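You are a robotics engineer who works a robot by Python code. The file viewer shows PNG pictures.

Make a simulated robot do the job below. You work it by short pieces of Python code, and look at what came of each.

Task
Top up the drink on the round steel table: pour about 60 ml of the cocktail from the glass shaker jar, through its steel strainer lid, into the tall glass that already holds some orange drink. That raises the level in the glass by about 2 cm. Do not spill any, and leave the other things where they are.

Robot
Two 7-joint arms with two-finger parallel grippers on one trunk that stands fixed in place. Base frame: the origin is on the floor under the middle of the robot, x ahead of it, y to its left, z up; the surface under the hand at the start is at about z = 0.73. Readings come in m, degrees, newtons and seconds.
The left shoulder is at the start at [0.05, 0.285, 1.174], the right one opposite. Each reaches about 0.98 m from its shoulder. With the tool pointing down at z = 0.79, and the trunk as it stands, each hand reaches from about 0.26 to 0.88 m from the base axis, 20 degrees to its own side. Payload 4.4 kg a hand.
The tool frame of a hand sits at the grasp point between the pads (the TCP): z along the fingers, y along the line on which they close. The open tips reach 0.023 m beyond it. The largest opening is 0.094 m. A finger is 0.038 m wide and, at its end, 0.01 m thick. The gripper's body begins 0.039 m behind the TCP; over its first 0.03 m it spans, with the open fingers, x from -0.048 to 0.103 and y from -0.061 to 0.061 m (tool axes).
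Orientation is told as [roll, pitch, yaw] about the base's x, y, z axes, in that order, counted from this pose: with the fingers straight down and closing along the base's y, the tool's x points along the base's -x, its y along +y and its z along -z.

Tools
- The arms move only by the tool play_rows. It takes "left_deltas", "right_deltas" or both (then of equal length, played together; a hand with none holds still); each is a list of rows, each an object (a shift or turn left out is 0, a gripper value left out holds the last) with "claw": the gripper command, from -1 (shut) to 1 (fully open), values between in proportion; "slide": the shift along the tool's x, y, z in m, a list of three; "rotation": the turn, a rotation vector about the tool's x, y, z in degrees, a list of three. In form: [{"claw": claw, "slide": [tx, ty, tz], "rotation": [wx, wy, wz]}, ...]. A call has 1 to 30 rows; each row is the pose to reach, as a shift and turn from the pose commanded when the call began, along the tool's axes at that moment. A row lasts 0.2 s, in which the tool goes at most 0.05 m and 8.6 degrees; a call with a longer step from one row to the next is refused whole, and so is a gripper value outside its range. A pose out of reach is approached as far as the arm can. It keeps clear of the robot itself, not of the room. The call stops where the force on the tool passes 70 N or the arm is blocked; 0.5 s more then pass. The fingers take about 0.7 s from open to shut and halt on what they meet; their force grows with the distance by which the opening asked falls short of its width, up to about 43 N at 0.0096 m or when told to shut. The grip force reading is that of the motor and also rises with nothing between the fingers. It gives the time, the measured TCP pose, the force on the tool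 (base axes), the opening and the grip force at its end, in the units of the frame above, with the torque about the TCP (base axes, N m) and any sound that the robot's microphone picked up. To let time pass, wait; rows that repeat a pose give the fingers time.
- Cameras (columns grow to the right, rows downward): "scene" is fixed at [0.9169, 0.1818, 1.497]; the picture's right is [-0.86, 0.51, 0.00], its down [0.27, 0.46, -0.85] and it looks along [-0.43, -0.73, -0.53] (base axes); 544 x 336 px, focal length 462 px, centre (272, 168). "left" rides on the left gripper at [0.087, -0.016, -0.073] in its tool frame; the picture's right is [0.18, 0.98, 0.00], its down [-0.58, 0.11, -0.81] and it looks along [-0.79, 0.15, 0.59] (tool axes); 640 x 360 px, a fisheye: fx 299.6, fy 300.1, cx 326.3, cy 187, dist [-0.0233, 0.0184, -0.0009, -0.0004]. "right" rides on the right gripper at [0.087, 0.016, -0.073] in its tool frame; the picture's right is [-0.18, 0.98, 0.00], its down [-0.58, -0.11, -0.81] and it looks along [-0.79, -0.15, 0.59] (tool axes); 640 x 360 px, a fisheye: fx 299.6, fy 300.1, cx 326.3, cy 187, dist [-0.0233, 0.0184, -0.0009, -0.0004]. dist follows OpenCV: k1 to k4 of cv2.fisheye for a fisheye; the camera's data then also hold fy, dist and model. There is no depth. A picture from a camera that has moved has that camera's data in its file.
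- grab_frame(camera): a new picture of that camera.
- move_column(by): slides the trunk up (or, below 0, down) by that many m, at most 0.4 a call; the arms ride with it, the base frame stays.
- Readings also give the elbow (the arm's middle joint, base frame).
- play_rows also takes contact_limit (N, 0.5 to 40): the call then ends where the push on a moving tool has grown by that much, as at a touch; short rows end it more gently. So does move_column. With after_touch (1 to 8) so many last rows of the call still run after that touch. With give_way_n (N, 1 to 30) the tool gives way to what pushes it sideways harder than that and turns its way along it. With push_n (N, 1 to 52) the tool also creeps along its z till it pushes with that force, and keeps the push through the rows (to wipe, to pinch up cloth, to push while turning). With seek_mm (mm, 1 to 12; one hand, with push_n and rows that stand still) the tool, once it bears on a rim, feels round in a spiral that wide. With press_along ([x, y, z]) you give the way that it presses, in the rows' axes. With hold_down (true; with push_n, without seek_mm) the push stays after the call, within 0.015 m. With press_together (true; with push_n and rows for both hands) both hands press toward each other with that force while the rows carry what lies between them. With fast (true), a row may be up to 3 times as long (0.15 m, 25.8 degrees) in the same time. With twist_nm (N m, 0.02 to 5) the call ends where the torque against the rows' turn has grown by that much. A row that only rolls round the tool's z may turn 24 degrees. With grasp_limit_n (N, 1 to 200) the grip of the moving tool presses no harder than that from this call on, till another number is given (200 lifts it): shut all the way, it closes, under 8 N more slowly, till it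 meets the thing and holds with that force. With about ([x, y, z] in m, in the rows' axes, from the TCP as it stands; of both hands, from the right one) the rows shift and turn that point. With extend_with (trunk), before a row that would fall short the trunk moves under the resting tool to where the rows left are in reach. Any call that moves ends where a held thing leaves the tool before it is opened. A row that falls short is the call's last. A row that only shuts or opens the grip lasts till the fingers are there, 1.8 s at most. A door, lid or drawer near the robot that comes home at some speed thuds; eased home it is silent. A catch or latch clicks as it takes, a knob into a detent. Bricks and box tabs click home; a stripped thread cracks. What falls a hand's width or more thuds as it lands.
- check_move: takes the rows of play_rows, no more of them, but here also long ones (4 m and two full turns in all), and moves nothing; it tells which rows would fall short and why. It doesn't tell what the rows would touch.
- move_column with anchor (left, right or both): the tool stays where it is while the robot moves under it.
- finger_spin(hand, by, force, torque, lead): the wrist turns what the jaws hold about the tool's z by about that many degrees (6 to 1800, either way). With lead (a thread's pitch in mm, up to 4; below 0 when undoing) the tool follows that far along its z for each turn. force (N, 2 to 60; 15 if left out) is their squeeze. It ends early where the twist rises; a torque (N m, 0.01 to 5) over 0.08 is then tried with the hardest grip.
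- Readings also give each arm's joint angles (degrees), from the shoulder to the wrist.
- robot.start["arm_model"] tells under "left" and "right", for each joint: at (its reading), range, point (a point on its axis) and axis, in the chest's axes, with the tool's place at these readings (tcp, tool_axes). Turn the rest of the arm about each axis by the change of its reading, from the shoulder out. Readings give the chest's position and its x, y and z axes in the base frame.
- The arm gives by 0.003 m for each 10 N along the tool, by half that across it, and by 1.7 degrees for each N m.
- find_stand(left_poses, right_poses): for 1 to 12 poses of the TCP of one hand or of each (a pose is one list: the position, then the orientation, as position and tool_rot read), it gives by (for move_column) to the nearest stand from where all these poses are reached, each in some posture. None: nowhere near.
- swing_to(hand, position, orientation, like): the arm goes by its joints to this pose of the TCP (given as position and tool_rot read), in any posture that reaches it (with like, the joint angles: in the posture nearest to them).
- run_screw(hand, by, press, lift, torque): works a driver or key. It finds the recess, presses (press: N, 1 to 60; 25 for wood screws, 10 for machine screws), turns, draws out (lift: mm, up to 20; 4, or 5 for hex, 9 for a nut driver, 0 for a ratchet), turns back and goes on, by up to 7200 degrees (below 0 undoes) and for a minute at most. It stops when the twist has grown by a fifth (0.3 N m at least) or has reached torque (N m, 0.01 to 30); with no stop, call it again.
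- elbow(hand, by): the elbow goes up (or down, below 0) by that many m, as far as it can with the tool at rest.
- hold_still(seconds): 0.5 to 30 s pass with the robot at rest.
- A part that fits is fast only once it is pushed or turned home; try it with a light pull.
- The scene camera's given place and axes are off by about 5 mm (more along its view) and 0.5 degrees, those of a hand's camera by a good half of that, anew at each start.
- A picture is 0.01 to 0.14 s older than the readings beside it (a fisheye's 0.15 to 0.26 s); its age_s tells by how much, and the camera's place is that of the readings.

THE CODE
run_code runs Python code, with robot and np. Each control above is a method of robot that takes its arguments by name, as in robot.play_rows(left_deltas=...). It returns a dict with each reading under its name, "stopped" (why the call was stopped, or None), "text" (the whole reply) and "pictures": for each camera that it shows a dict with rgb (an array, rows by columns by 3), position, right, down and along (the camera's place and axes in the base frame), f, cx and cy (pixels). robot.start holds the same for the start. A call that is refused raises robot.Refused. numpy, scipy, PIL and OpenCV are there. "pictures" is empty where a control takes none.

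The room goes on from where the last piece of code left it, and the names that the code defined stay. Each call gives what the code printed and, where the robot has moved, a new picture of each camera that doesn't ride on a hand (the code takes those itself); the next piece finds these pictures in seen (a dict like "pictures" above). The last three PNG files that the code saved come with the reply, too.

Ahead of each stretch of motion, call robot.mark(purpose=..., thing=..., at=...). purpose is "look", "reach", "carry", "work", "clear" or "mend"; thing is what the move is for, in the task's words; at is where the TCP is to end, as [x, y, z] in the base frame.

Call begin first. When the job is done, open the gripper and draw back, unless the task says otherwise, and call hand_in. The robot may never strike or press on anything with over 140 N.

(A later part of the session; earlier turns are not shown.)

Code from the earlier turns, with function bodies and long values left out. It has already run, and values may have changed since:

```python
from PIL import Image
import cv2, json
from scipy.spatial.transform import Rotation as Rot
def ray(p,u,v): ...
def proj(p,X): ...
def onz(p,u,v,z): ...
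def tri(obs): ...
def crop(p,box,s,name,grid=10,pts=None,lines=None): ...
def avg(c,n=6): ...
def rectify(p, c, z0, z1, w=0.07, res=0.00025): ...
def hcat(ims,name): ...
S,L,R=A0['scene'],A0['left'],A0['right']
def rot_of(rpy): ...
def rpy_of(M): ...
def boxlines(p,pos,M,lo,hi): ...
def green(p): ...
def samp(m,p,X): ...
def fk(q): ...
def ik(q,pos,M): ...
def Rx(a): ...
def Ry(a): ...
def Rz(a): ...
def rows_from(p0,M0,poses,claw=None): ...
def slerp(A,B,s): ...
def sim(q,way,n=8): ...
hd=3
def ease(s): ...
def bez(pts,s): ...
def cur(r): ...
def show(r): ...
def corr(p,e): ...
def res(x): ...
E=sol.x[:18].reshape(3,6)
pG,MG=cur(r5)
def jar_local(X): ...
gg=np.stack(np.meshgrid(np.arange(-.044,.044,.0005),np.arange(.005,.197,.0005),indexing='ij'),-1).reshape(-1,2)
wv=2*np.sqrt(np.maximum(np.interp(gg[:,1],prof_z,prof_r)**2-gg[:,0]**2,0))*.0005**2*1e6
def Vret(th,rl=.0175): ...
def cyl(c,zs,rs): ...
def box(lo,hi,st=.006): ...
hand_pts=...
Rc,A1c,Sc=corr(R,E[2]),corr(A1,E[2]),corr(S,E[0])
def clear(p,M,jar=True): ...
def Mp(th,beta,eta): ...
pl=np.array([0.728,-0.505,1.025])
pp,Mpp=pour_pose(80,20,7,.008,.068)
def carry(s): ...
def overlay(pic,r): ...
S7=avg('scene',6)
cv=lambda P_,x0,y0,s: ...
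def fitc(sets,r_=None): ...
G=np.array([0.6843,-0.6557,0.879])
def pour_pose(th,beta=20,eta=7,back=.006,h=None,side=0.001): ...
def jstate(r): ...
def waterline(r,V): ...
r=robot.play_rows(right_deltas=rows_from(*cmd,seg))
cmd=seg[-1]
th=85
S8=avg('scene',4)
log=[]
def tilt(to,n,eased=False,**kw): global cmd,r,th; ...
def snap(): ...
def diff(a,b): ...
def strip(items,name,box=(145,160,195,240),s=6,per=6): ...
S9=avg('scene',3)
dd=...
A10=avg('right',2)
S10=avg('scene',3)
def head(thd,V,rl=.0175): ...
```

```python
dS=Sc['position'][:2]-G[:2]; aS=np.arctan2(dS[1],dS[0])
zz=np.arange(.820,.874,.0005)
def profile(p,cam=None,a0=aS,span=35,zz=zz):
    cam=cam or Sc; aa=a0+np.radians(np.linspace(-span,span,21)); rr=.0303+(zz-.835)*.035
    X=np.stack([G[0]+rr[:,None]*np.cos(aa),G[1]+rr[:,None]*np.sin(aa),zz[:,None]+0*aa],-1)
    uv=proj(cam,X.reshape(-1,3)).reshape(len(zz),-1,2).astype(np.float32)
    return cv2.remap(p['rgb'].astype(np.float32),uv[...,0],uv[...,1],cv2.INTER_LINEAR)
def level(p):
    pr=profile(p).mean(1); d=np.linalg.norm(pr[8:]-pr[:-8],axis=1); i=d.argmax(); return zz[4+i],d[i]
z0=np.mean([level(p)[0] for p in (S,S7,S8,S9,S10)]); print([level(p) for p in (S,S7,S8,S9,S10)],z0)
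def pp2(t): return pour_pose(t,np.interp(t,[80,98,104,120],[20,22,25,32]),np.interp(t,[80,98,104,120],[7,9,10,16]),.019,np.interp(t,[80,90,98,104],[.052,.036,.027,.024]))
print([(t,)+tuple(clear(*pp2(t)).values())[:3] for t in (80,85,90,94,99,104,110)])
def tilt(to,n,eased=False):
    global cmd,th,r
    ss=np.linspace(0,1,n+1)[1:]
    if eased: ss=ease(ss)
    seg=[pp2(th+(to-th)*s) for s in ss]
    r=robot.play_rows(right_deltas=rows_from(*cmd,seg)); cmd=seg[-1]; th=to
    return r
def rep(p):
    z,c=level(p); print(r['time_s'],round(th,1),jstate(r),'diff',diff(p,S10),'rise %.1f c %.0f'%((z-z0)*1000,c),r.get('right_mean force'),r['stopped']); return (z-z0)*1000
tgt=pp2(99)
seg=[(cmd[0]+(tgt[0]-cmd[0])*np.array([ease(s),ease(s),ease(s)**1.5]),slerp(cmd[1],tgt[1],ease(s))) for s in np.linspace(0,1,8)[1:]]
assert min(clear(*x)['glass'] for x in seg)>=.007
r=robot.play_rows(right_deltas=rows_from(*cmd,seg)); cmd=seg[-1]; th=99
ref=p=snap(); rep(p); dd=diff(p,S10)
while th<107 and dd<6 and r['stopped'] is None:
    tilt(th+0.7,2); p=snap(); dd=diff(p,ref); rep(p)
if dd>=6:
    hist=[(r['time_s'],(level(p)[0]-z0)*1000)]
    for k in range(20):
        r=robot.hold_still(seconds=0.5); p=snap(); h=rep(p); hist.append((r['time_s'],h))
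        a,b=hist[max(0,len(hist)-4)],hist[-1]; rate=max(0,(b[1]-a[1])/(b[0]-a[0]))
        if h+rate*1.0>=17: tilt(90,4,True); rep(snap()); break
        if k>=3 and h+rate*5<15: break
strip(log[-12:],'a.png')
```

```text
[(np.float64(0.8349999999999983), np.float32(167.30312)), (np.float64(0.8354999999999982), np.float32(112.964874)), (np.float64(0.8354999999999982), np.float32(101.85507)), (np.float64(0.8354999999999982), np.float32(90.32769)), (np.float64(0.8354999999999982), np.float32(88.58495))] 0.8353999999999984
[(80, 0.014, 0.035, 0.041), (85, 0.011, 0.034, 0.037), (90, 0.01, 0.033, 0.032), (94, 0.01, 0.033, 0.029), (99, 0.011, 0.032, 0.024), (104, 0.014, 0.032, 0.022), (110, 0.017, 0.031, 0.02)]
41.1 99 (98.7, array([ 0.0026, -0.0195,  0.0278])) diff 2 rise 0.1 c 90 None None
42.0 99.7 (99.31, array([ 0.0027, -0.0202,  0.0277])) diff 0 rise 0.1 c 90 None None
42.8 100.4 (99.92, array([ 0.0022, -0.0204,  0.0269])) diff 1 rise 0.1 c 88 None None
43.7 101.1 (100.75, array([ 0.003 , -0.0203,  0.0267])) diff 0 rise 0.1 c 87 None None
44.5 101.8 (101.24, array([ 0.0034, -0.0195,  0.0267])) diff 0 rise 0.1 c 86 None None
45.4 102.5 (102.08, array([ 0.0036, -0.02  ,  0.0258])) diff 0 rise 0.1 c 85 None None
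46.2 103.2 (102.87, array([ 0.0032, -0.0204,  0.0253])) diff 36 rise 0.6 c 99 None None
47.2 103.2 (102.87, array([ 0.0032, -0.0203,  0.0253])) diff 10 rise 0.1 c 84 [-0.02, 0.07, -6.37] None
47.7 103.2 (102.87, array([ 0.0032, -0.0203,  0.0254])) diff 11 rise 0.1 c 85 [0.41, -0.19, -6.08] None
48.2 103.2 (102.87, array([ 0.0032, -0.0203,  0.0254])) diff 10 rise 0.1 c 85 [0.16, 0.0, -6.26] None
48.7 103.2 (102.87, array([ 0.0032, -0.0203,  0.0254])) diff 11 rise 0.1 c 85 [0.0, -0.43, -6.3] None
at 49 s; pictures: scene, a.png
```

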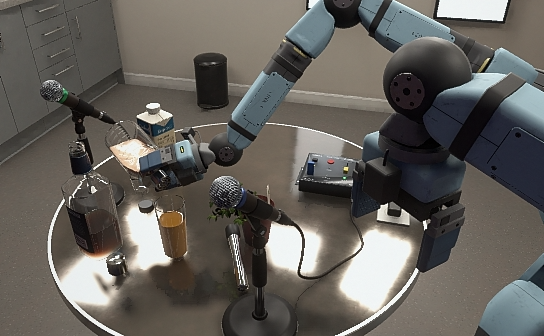

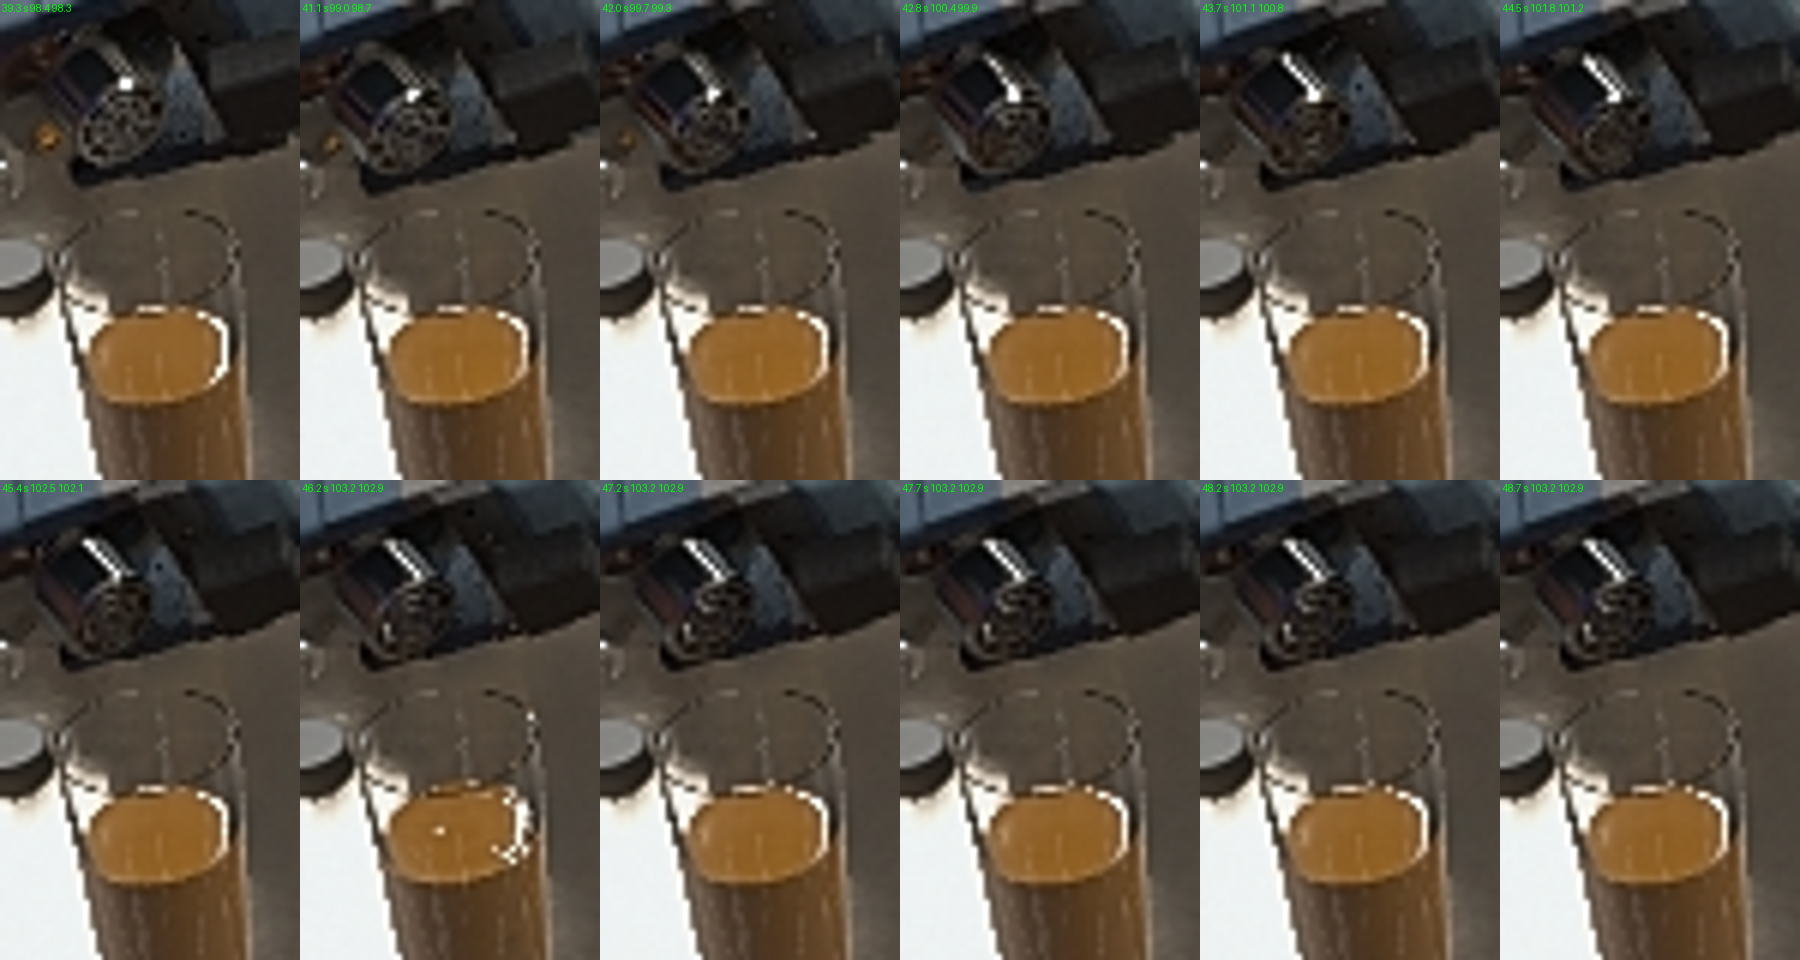

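```python
n0=len(log)
tilt(104.5,3); p=snap(); h=rep(p); hist=[(r['time_s'],h)]
Ah=robot.grab_frame(camera='right')['pictures']['right']
for k in range(20):
    r=robot.hold_still(seconds=0.5); p=snap(); h=rep(p); hist.append((r['time_s'],h))
    a,b=hist[max(0,len(hist)-4)],hist[-1]; rate=max(0,(b[1]-a[1])/(b[0]-a[0]))
    if h+rate*1.0>=17: tilt(96,4,True); rep(snap()); break
    if k>=1 and h+rate*5<15: break
strip(log[n0:][-12:],'a.png',s=8,per=4); crop(Ah,(350,100,640,300),4,'b.png',grid=50)
```

```text
49.6 104.5 (104.3, array([ 0.0048, -0.0188,  0.0252])) diff 129 rise 1.6 c 81 None None
51.0 104.5 (104.3, array([ 0.0026, -0.0205,  0.0244])) diff 126 rise 6.1 c 100 [-0.19, 0.01, -6.09] None
52.1 104.5 (104.3, array([ 0.0026, -0.0205,  0.0244])) diff 92 rise 6.1 c 92 [0.05, -0.35, -5.69] None
52.6 104.5 (104.3, array([ 0.0026, -0.0205,  0.0244])) diff 93 rise 6.1 c 91 [-0.33, 0.15, -5.98] None
at 53 s; pictures: scene, a.png, b.png
```

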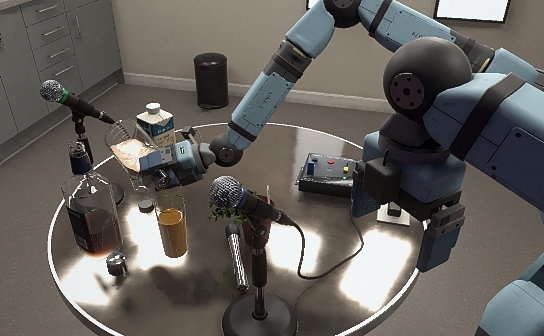

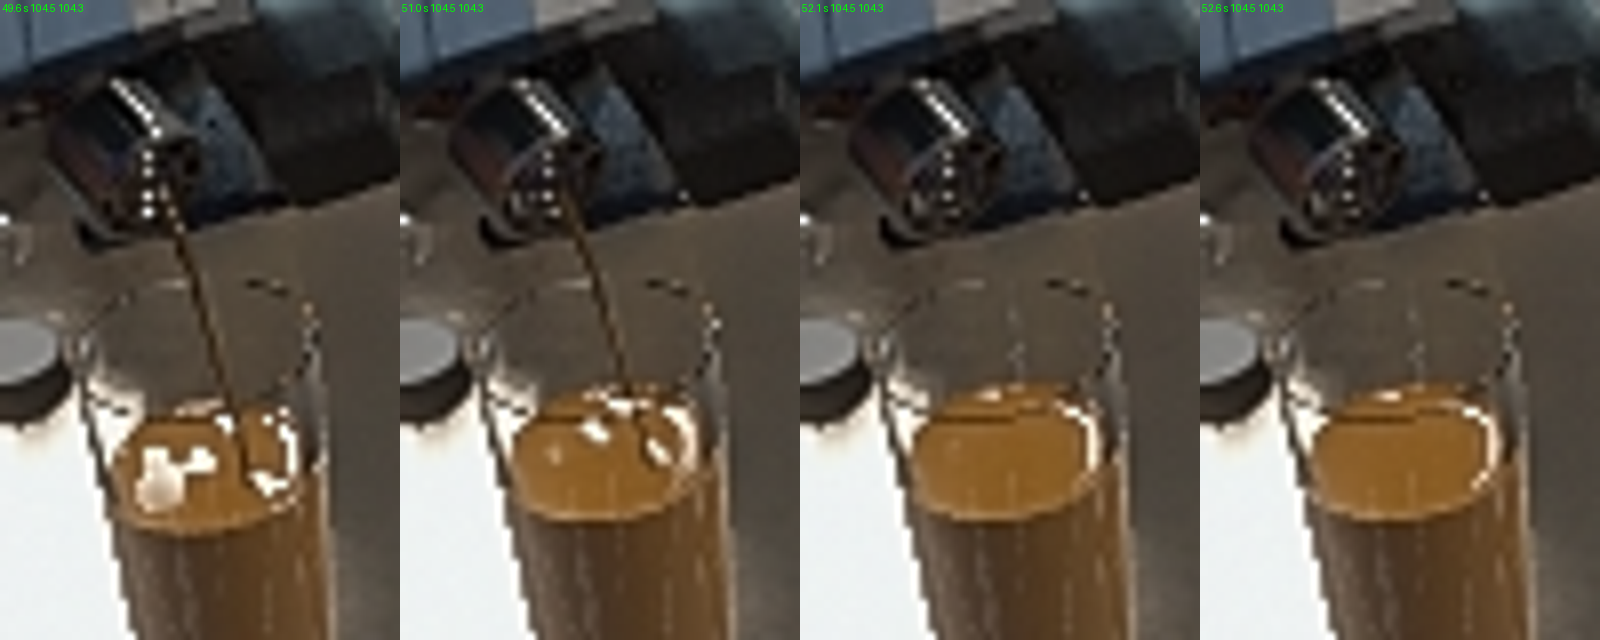

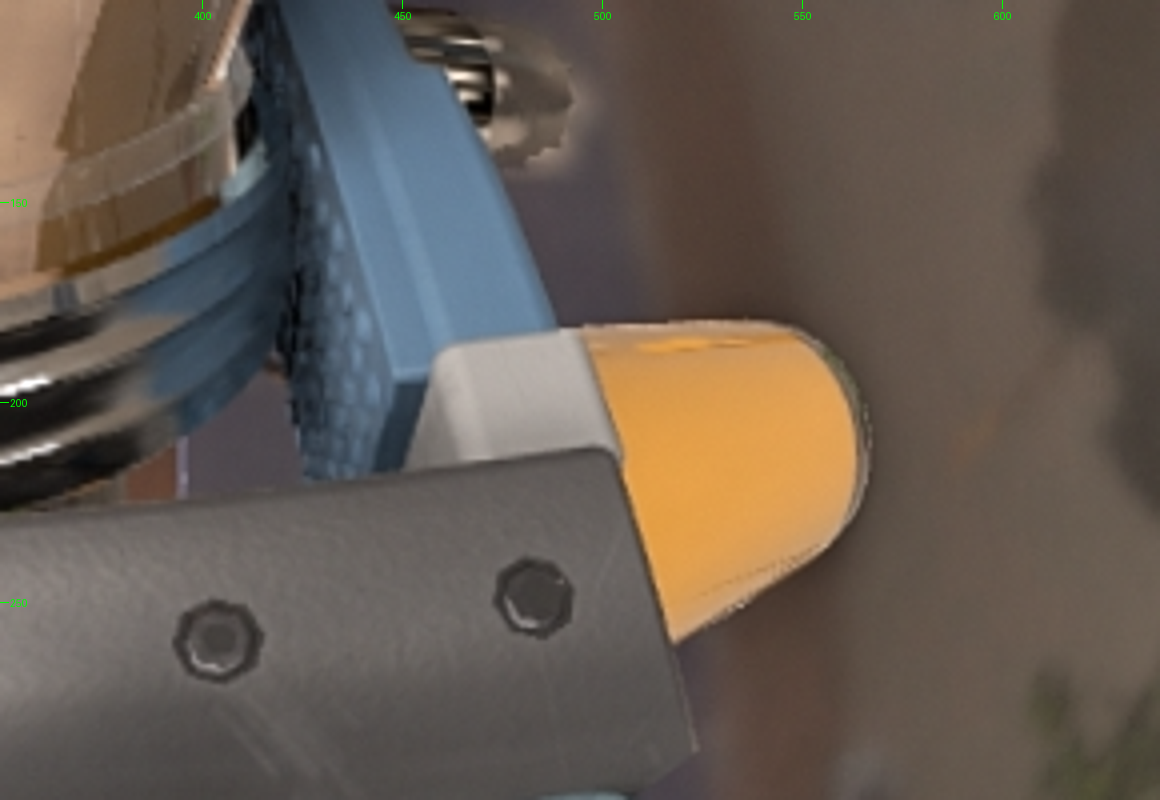

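```python
print(onz(Sc,175.3,219,.837)-G)
n0=len(log)
tilt(107.0,18); p=snap(); h=rep(p); hist=[(r['time_s'],h)]
for k in range(6):
    if h>=19.5: tilt(100,4,True); rep(snap()); break
    r=robot.hold_still(seconds=0.5); p=snap(); h=rep(p); hist.append((r['time_s'],h))
    if abs(hist[-1][1]-hist[-2][1])<0.6 and h<19.5: break
strip(log[n0:][-8:],'a.png',s=8,per=4)
```

```text
[-0.0067  0.0092 -0.042 ]
56.4 107.0 (106.81, array([ 0.0043, -0.0196,  0.0258])) diff 236 rise 14.6 c 75 None None
57.6 107.0 (106.81, array([ 0.0041, -0.0197,  0.0258])) diff 260 rise 17.6 c 85 [0.2, 0.35, -5.52] None
58.7 107.0 (106.81, array([ 0.0041, -0.0197,  0.0258])) diff 248 rise 18.1 c 86 [-0.09, 0.14, -5.49] None
at 59 s; pictures: scene, a.png
```

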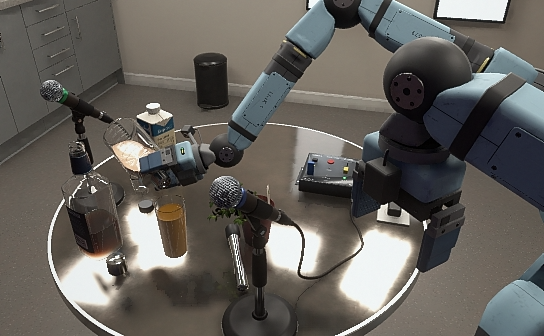

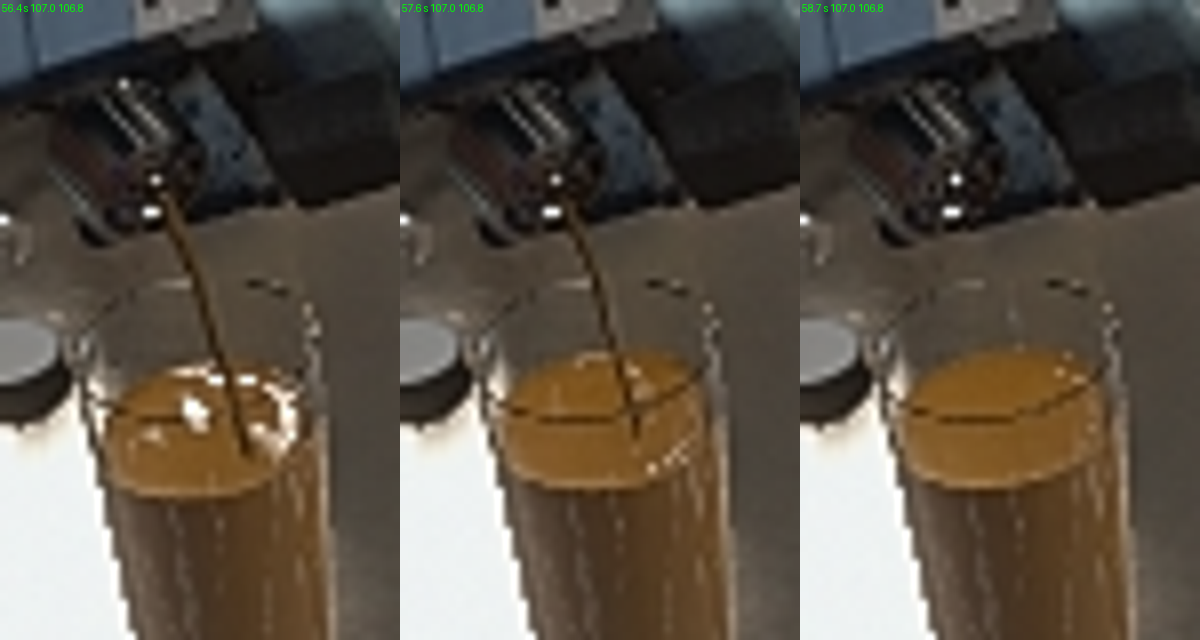

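```python
S11=avg('scene',4); h=rep(S11)
n0=len(log)
if h<19:
    tilt(107.4,3); p=snap(); h=rep(p)
    for k in range(3):
        r=robot.hold_still(seconds=0.6); p=snap(); h2=rep(p)
        if abs(h2-h)<.6: break
        h=h2
strip([(0,0,0,S10)]+log[n0:][-3:],'a.png',s=8,per=4)
```

```text
58.7 107.0 (106.81, array([ 0.0041, -0.0197,  0.0258])) diff 250 rise 18.1 c 86 [-0.09, 0.14, -5.49] None
59.7 107.4 (107.12, array([ 0.0029, -0.019 ,  0.0251])) diff 259 rise 18.6 c 82 None None
60.9 107.4 (107.12, array([ 0.0029, -0.019 ,  0.0251])) diff 257 rise 19.1 c 69 [0.19, 0.23, -5.78] None
at 61 s; pictures: scene, a.png
```

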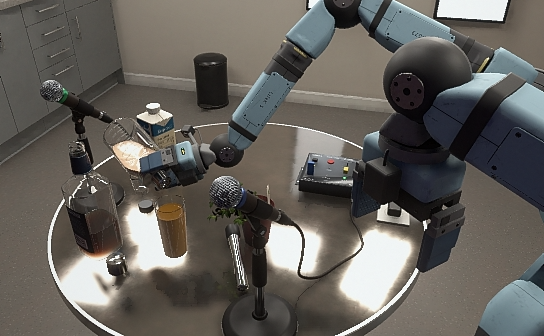

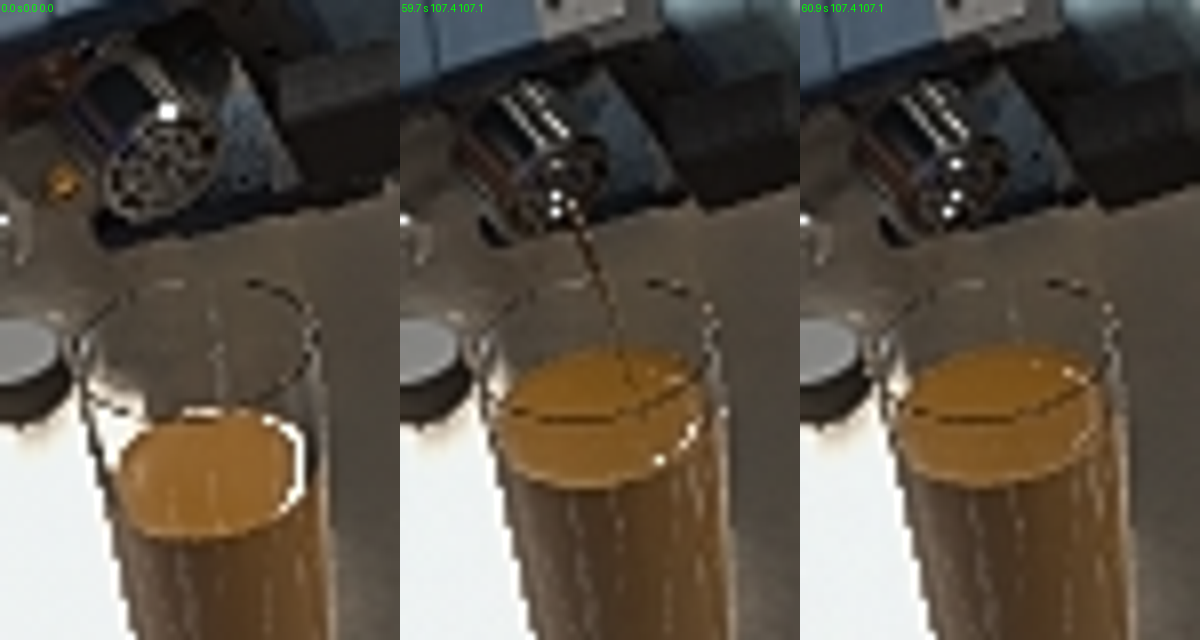

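```python
robot.mark(purpose='carry',thing='glass shaker jar',at=pG.tolist())
def back(s):
    e=ease(s); t=107.4+(80-107.4)*e; p,M=pp2(t); return p+(pp-pp2(80)[0])*e**1.5,M
seg=[back(s) for s in np.linspace(0,1,13)[1:]]
cl=[clear(*x) for x in seg]; mn={k:min(c[k] for c in cl) for k in cl[0]}; print(mn); assert mn['glass']>=.01
r=robot.play_rows(right_deltas=rows_from(*cmd,seg)); show(r); cmd=seg[-1]; th=80; r12=r
A12=avg('right',3); S12=avg('scene',4); rep(S12)
crop(A12,(0,0,640,360),2,'a.png',grid=50)
crop(A12,(450,55,640,240),6,'b.png',pts=proj(corr(A12,E[2]),cyl(G,[.8783,.8355,.8555],[.033,.0303,.031])))
crop(S12,(110,110,250,290),6,'c.png',pts=overlay(Sc,r))
```

```text
{'glass': 0.009, 'bottle': 0.031, 'plant': 0.021, 'mic': 0.21, 'mic2': 0.091}
Traceback (most recent call last):
  File "code36", line 6, in <module>
    cl=[clear(*x) for x in seg]; mn={k:min(c[k] for c in cl) for k in cl[0]}; print(mn); assert mn['glass']>=.01
                                                                                                ^^^^^^^^^^^^^^^^
AssertionError
at 61 s; pictures: none, as the robot has not moved
```

```python
def back(s):
    e=ease(s); t=107.4+(80-107.4)*e; p,M=pp2(t); return p+(pp-pp2(80)[0])*np.array([e,e**1.5,e**.8]),M
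seg=[back(s) for s in np.linspace(0,1,13)[1:]]
cl=[clear(*x) for x in seg]; mn={k:min(c[k] for c in cl) for k in cl[0]}; print(mn); assert mn['glass']>=.01
r=robot.play_rows(right_deltas=rows_from(*cmd,seg)); show(r); cmd=seg[-1]; th=80; r12=r
A12=avg('right',3); S12=avg('scene',4); rep(S12)
crop(A12,(0,0,640,360),2,'a.png',grid=50)
crop(A12,(450,55,640,240),6,'b.png',pts=proj(corr(A12,E[2]),cyl(G,[.8783,.8355,.8555],[.033,.0303,.031])))
crop(S12,(110,110,250,290),6,'c.png',pts=overlay(Sc,r))
```

```text
{'glass': 0.012, 'bottle': 0.031, 'plant': 0.021, 'mic': 0.21, 'mic2': 0.09}
{'stopped': None, 'time_s': 63.7, 'right_position': [0.6887, -0.7021, 0.9645], 'right_tool_rot': [-68.1, -1.5, 74.1], 'right_force': [0.5, 0.1, -6.4], 'right_wrist_torque': [0.5, 0.11, 0.01], 'right_gripper_width': 0.072, 'right_grip_force': 42.0, 'right_joint angles': [-45.7, 122.8, 4.7, 85.7, -18.2, -21.2, 60.5], 'right_elbow': [0.226, -0.6347, 1.2715], "right joints allow a turn about the tool's z of": [170.0, -280.0], 'chest position': [0.0013, -0.0009, 1.1257]}
63.7 80 (79.87, array([ 0.0035, -0.0062,  0.0708])) diff 257 rise 18.6 c 110 None None
at 64 s; pictures: scene, a.png, b.png, c.png
```

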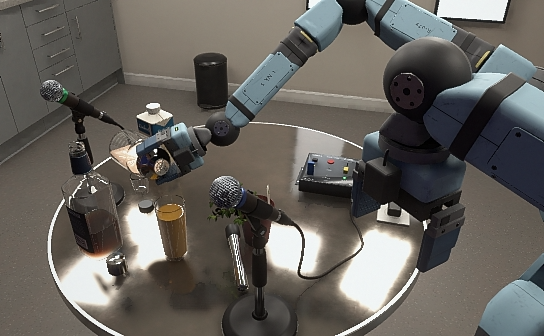

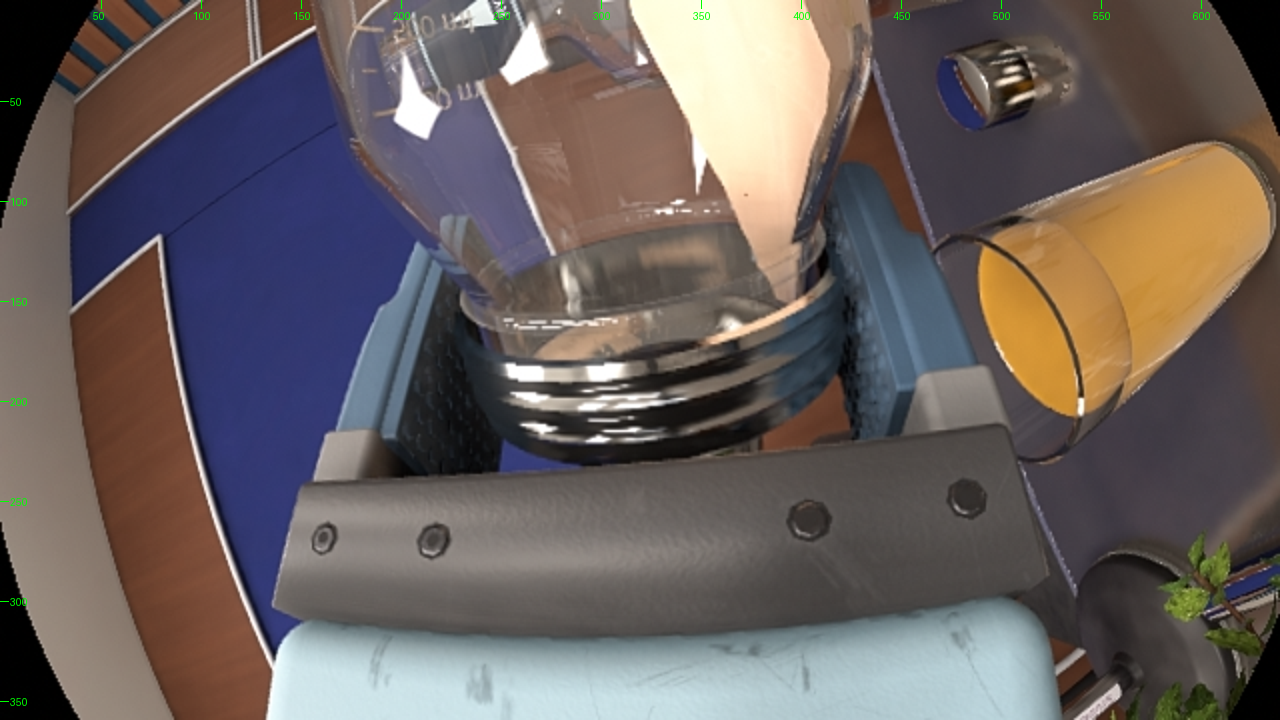

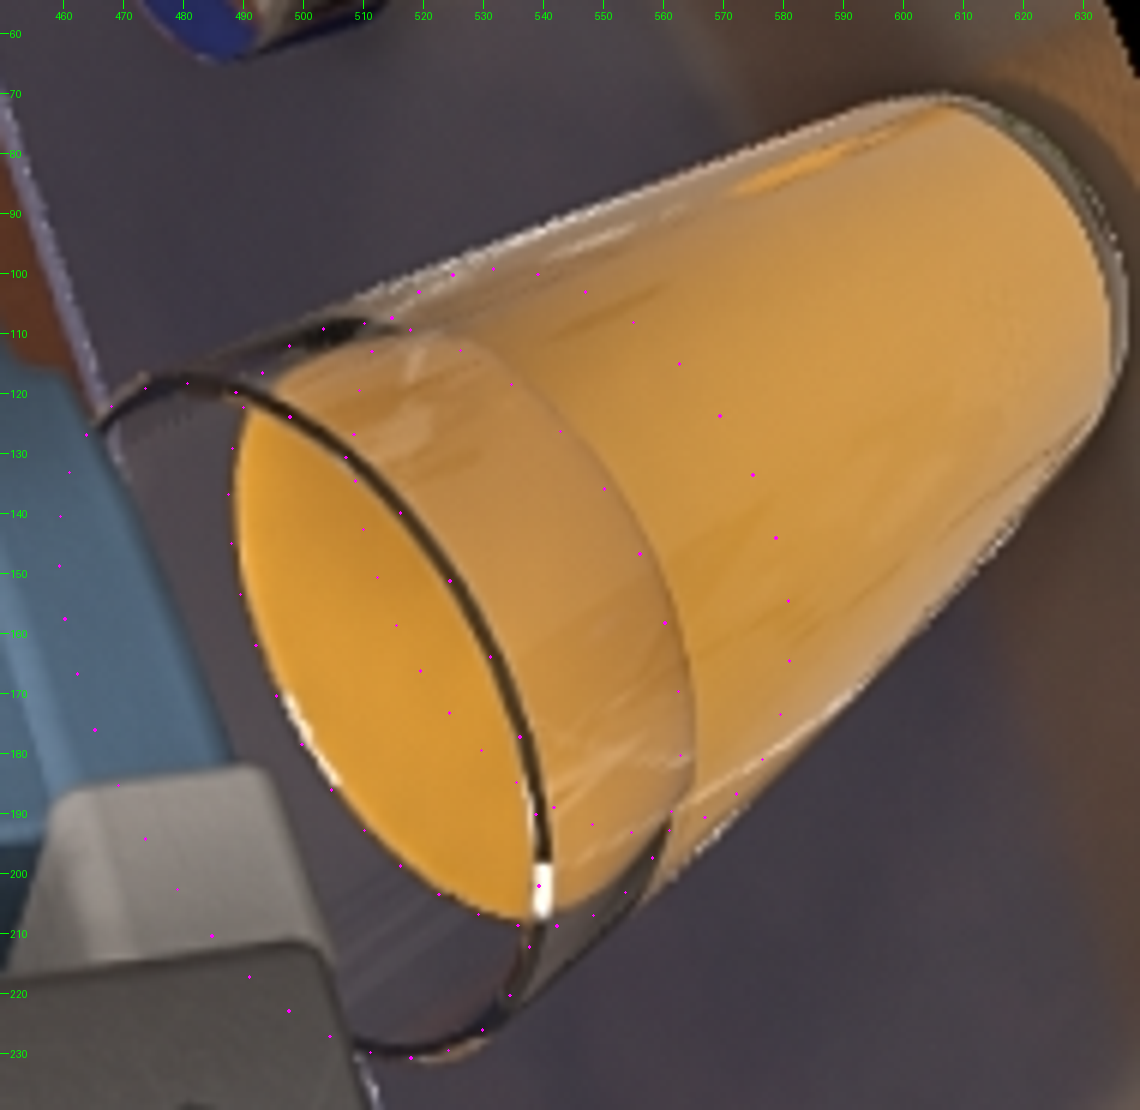

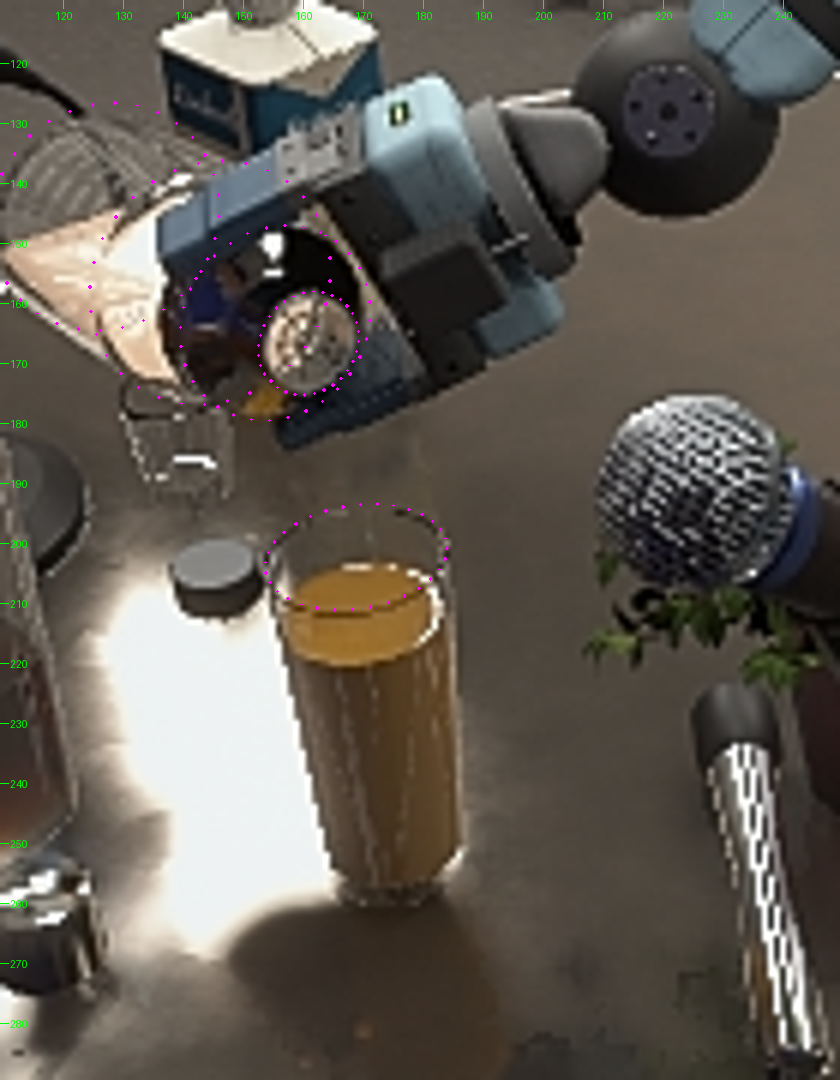

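```python
def carry_e(e): return bez([pl,[0.706,-0.545,1.13],[0.686,pp[1],1.08],pp],e), Mp(80*e,hd+(20-hd)*e,7*e)
pe=pG+[0,0,.010]
path=[carry_e(e) for e in np.linspace(1,0,200)]+[(bez([pl,pG+[0,0,.07],pe],s),MG) for s in np.linspace(0,1,80)[1:]]
dl=np.r_[0,np.cumsum([np.hypot(np.linalg.norm(a[0]-b[0]),.12*Rot.from_matrix(a[1].T@b[1]).magnitude()) for a,b in zip(path[:-1],path[1:])])]
def at(l):
    x=np.interp(l,dl,np.arange(len(dl))); i=min(int(x),len(dl)-2); f=x-i; return path[i][0]*(1-f)+path[i+1][0]*f,slerp(path[i][1],path[i+1][1],f)
seg=[at(dl[-1]*ease(s)) for s in np.linspace(0,1,31)[1:]]
cl=[clear(*x) for x in seg]; mn={k:min(c[k] for c in cl) for k in cl[0]}; print(mn)
ck=robot.check_move(right_deltas=rows_from(*cmd,seg))['text']; print(ck)
assert min(mn.values())>0.024 and 'every' in ck
r=robot.play_rows(right_deltas=rows_from(*cmd,seg)); show(r); cmd=seg[-1]; print(jstate(r)[0])
A13=avg('right',2); crop(A13,(0,0,640,360),2,'a.png',grid=50)
S13=avg('scene',2); crop(S13,(130,160,280,336),6,'c.png')
```

```text
{'glass': 0.03, 'bottle': 0.034, 'plant': 0.043, 'mic': 0.04, 'mic2': 0.095}
every row is in reach
{'stopped': None, 'time_s': 70.8, 'right_position': [0.7337, -0.4745, 0.9051], 'right_tool_rot': [1.1, -66.0, 1.9], 'right_force': [-0.5, 0.3, -5.5], 'right_wrist_torque': [0.02, 0.04, 0.02], 'right_gripper_width': 0.072, 'right_grip_force': 42.4, 'right_joint angles': [-65.3, 127.9, 30.4, 93.5, -12.8, -25.7, 132.7], 'right_elbow': [0.299, -0.6095, 1.2192], "right joints allow a turn about the tool's z of": [40.0, -340.0], 'chest position': [0.0011, -0.0009, 1.1241]}
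0.52
at 71 s; pictures: scene, a.png, c.png
```

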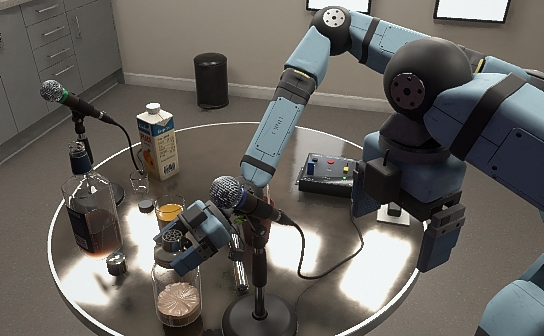

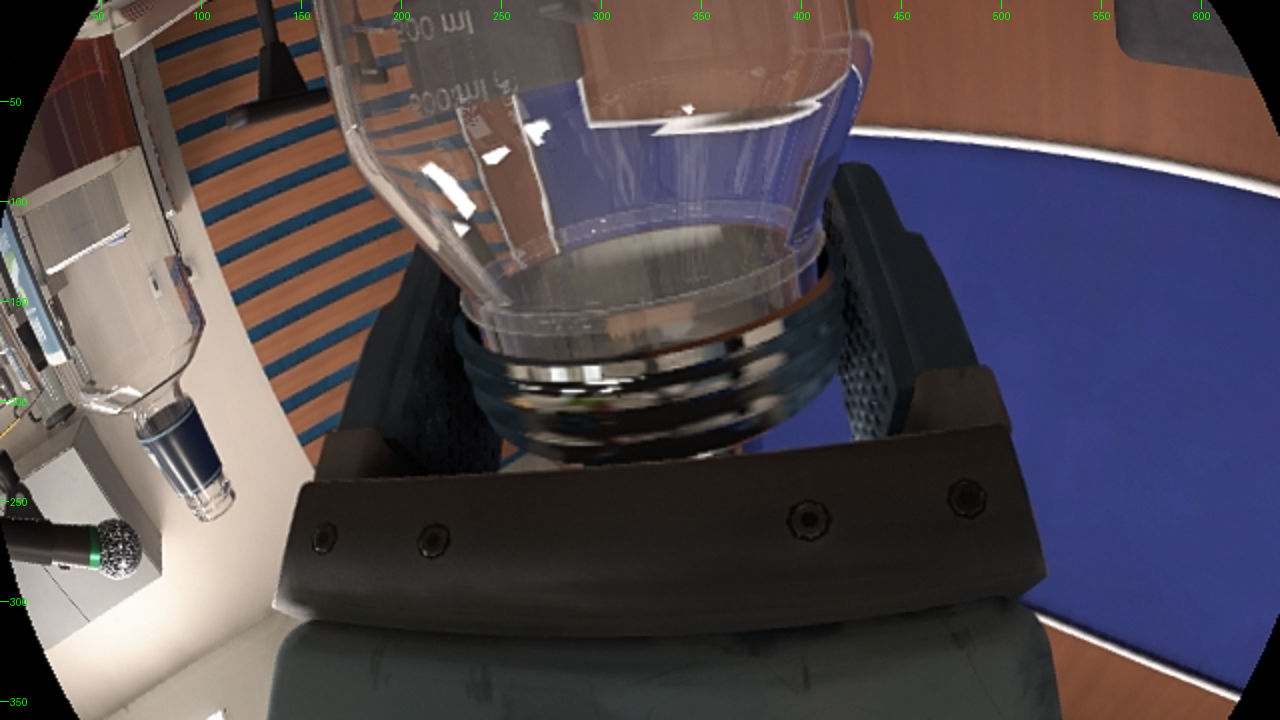

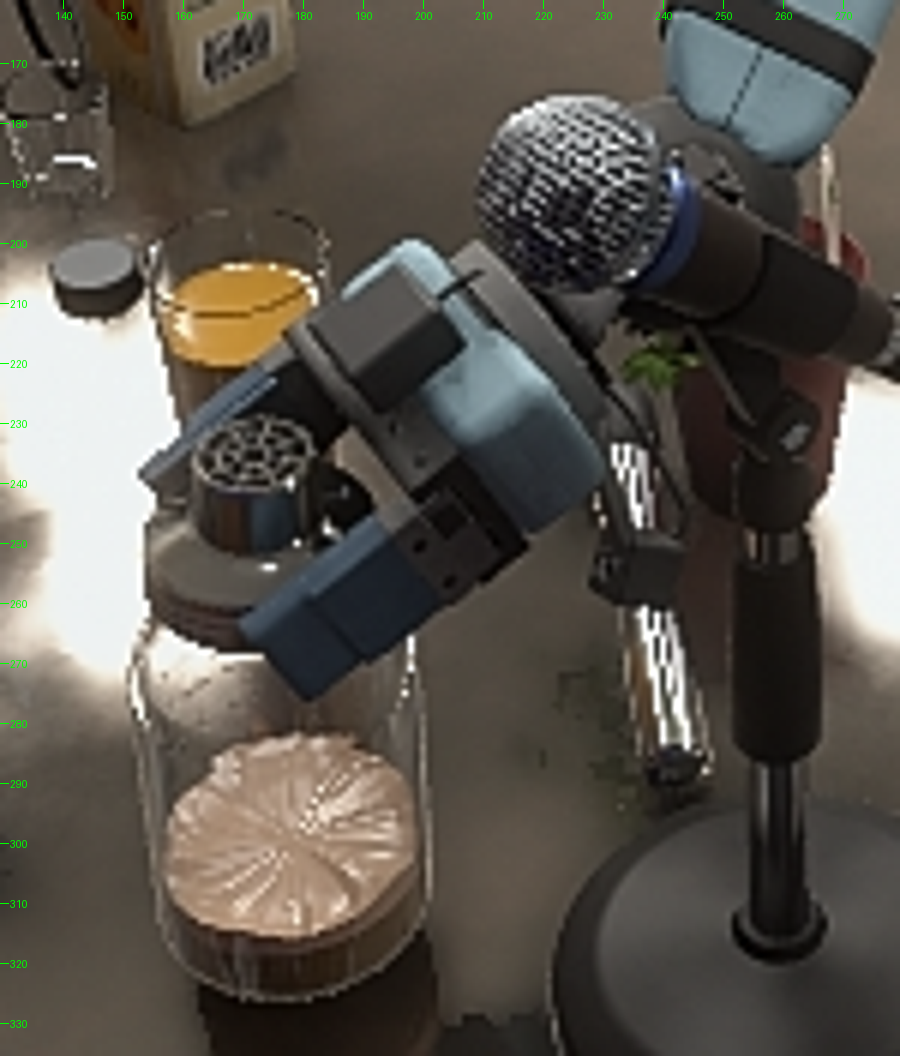

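```python
Md=Ry(1.7)@MG
seg=[(cmd[0]+[0,0,-dz],slerp(MG,Md,min(1,dz/.007))) for dz in (.0035,.007,.009,.011,.0125,.014,.0155,.017)]
r=robot.play_rows(right_deltas=rows_from(*cmd,seg),contact_limit=4.5); show(r); print(r['text'][:300])
```

```text
{'stopped': "stopped in row 7 (right hand): the force on the tool changed by as much as was asked; the commanded pose now lies on the row's line, as far along as the tool got", 'time_s': 72.8, 'right_position': [0.7347, -0.4754, 0.8934], 'right_tool_rot': [1.6, -64.3, 1.3], 'right_force': [-0.5, 0.5, -2.7], 'right_wrist_torque': [0.0, 0.0, -0.02], 'right_gripper_width': 0.072, 'right_grip_force': 41.7, 'right_joint angles': [-66.2, 128.6, 30.2, 92.6, -11.6, -24.5, 132.5], 'right_elbow': [0.3052, -0.6083, 1.2189], "right joints allow a turn about the tool's z of": [40.0, -340.0], 'chest position': [0.0008, -0.0007, 1.1241]}
time_s: 72.8
left_position: [0.5858, -0.099, 1.1741]
left_tool_rot: [0.0, 0.0, 0.2]
left_force: [0.4, -0.1, 0.0]
left_wrist_torque: [-0.01, 0.01, 0.0]
left_gripper_width: 0.094
left_grip_force: 0.1
left_joint angles: [103.2, -0.3, -77.5, 70.5, -81.3, 105.9, -106.4]
left_elbow: [0.4562, 0.2644, 1.225
at 73 s; pictures: scene
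```

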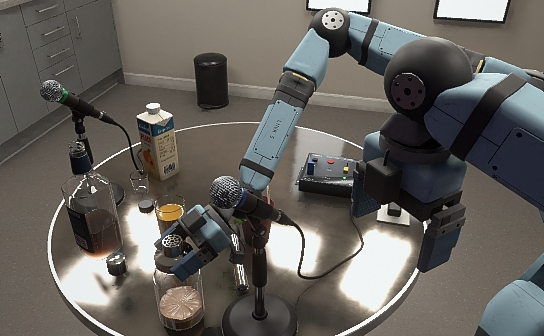

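```python
pc,Mc=cur(r); pend=np.array([0.60,-0.515,1.05])
hand_pts=np.r_[hand_pts,box((-.019,.047,-.039),(.019,.061,.023)),box((-.019,-.061,-.039),(.019,-.047,.023))]
seg=[(bez([pc,pc+[-.055,-.002,.04],[0.64,-0.495,0.99],pend],ease(s)),Mc) for s in np.linspace(0,1,13)[1:]]
cl=[clear(*x,jar=False) for x in seg]; mn={k:min(c[k] for c in cl) for k in cl[0]}; print(mn)
ck=robot.check_move(right_deltas=rows_from(pc,Mc,seg))['text']; print(ck)
assert min(mn.values())>0.02 and 'every' in ck
robot.mark(purpose='clear',thing='glass shaker jar',at=pend.tolist())
r=robot.play_rows(right_deltas=[{'claw':1}]); print(r['right_gripper_width'],r['right_force'],r['stopped'])
assert r['right_gripper_width']>0.09
r=robot.play_rows(right_deltas=rows_from(pc,Mc,seg,claw=1)); show(r)
SF=avg('scene',6); print('rise',level(SF)[0]-level(S)[0])
hcat([Image.fromarray(p['rgb']).crop((30,70,330,336)).resize((900,798),Image.BICUBIC) for p in (S,SF)],'a.png')
Image.fromarray(np.clip(np.abs(SF['rgb'].astype(int)-S['rgb'])*4,0,255).astype(np.uint8)).resize((1632,1008)).save('b.png')
```

```text
{'glass': 0.085, 'bottle': 0.188, 'plant': 0.036, 'mic': 0.038, 'mic2': 0.401}
every row is in reach
0.0935 [0.6, -0.4, 0.6] None
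{'stopped': None, 'time_s': 76.6, 'right_position': [0.5996, -0.5131, 1.0492], 'right_tool_rot': [1.6, -64.3, 1.3], 'right_force': [1.0, -0.8, -0.8], 'right_wrist_torque': [0.02, 0.01, 0.03], 'right_gripper_width': 0.0935, 'right_grip_force': 0.0, 'right_joint angles': [-17.4, 122.6, -4.4, 116.1, 3.3, -19.1, 118.9], 'right_elbow': [0.1331, -0.6414, 1.3339], "right joints allow a turn about the tool's z of": [110.0, -350.0], 'chest position': [0.0013, 0.0004, 1.1246]}
rise 0.018999999999997907
at 77 s; pictures: scene, a.png, b.png
```

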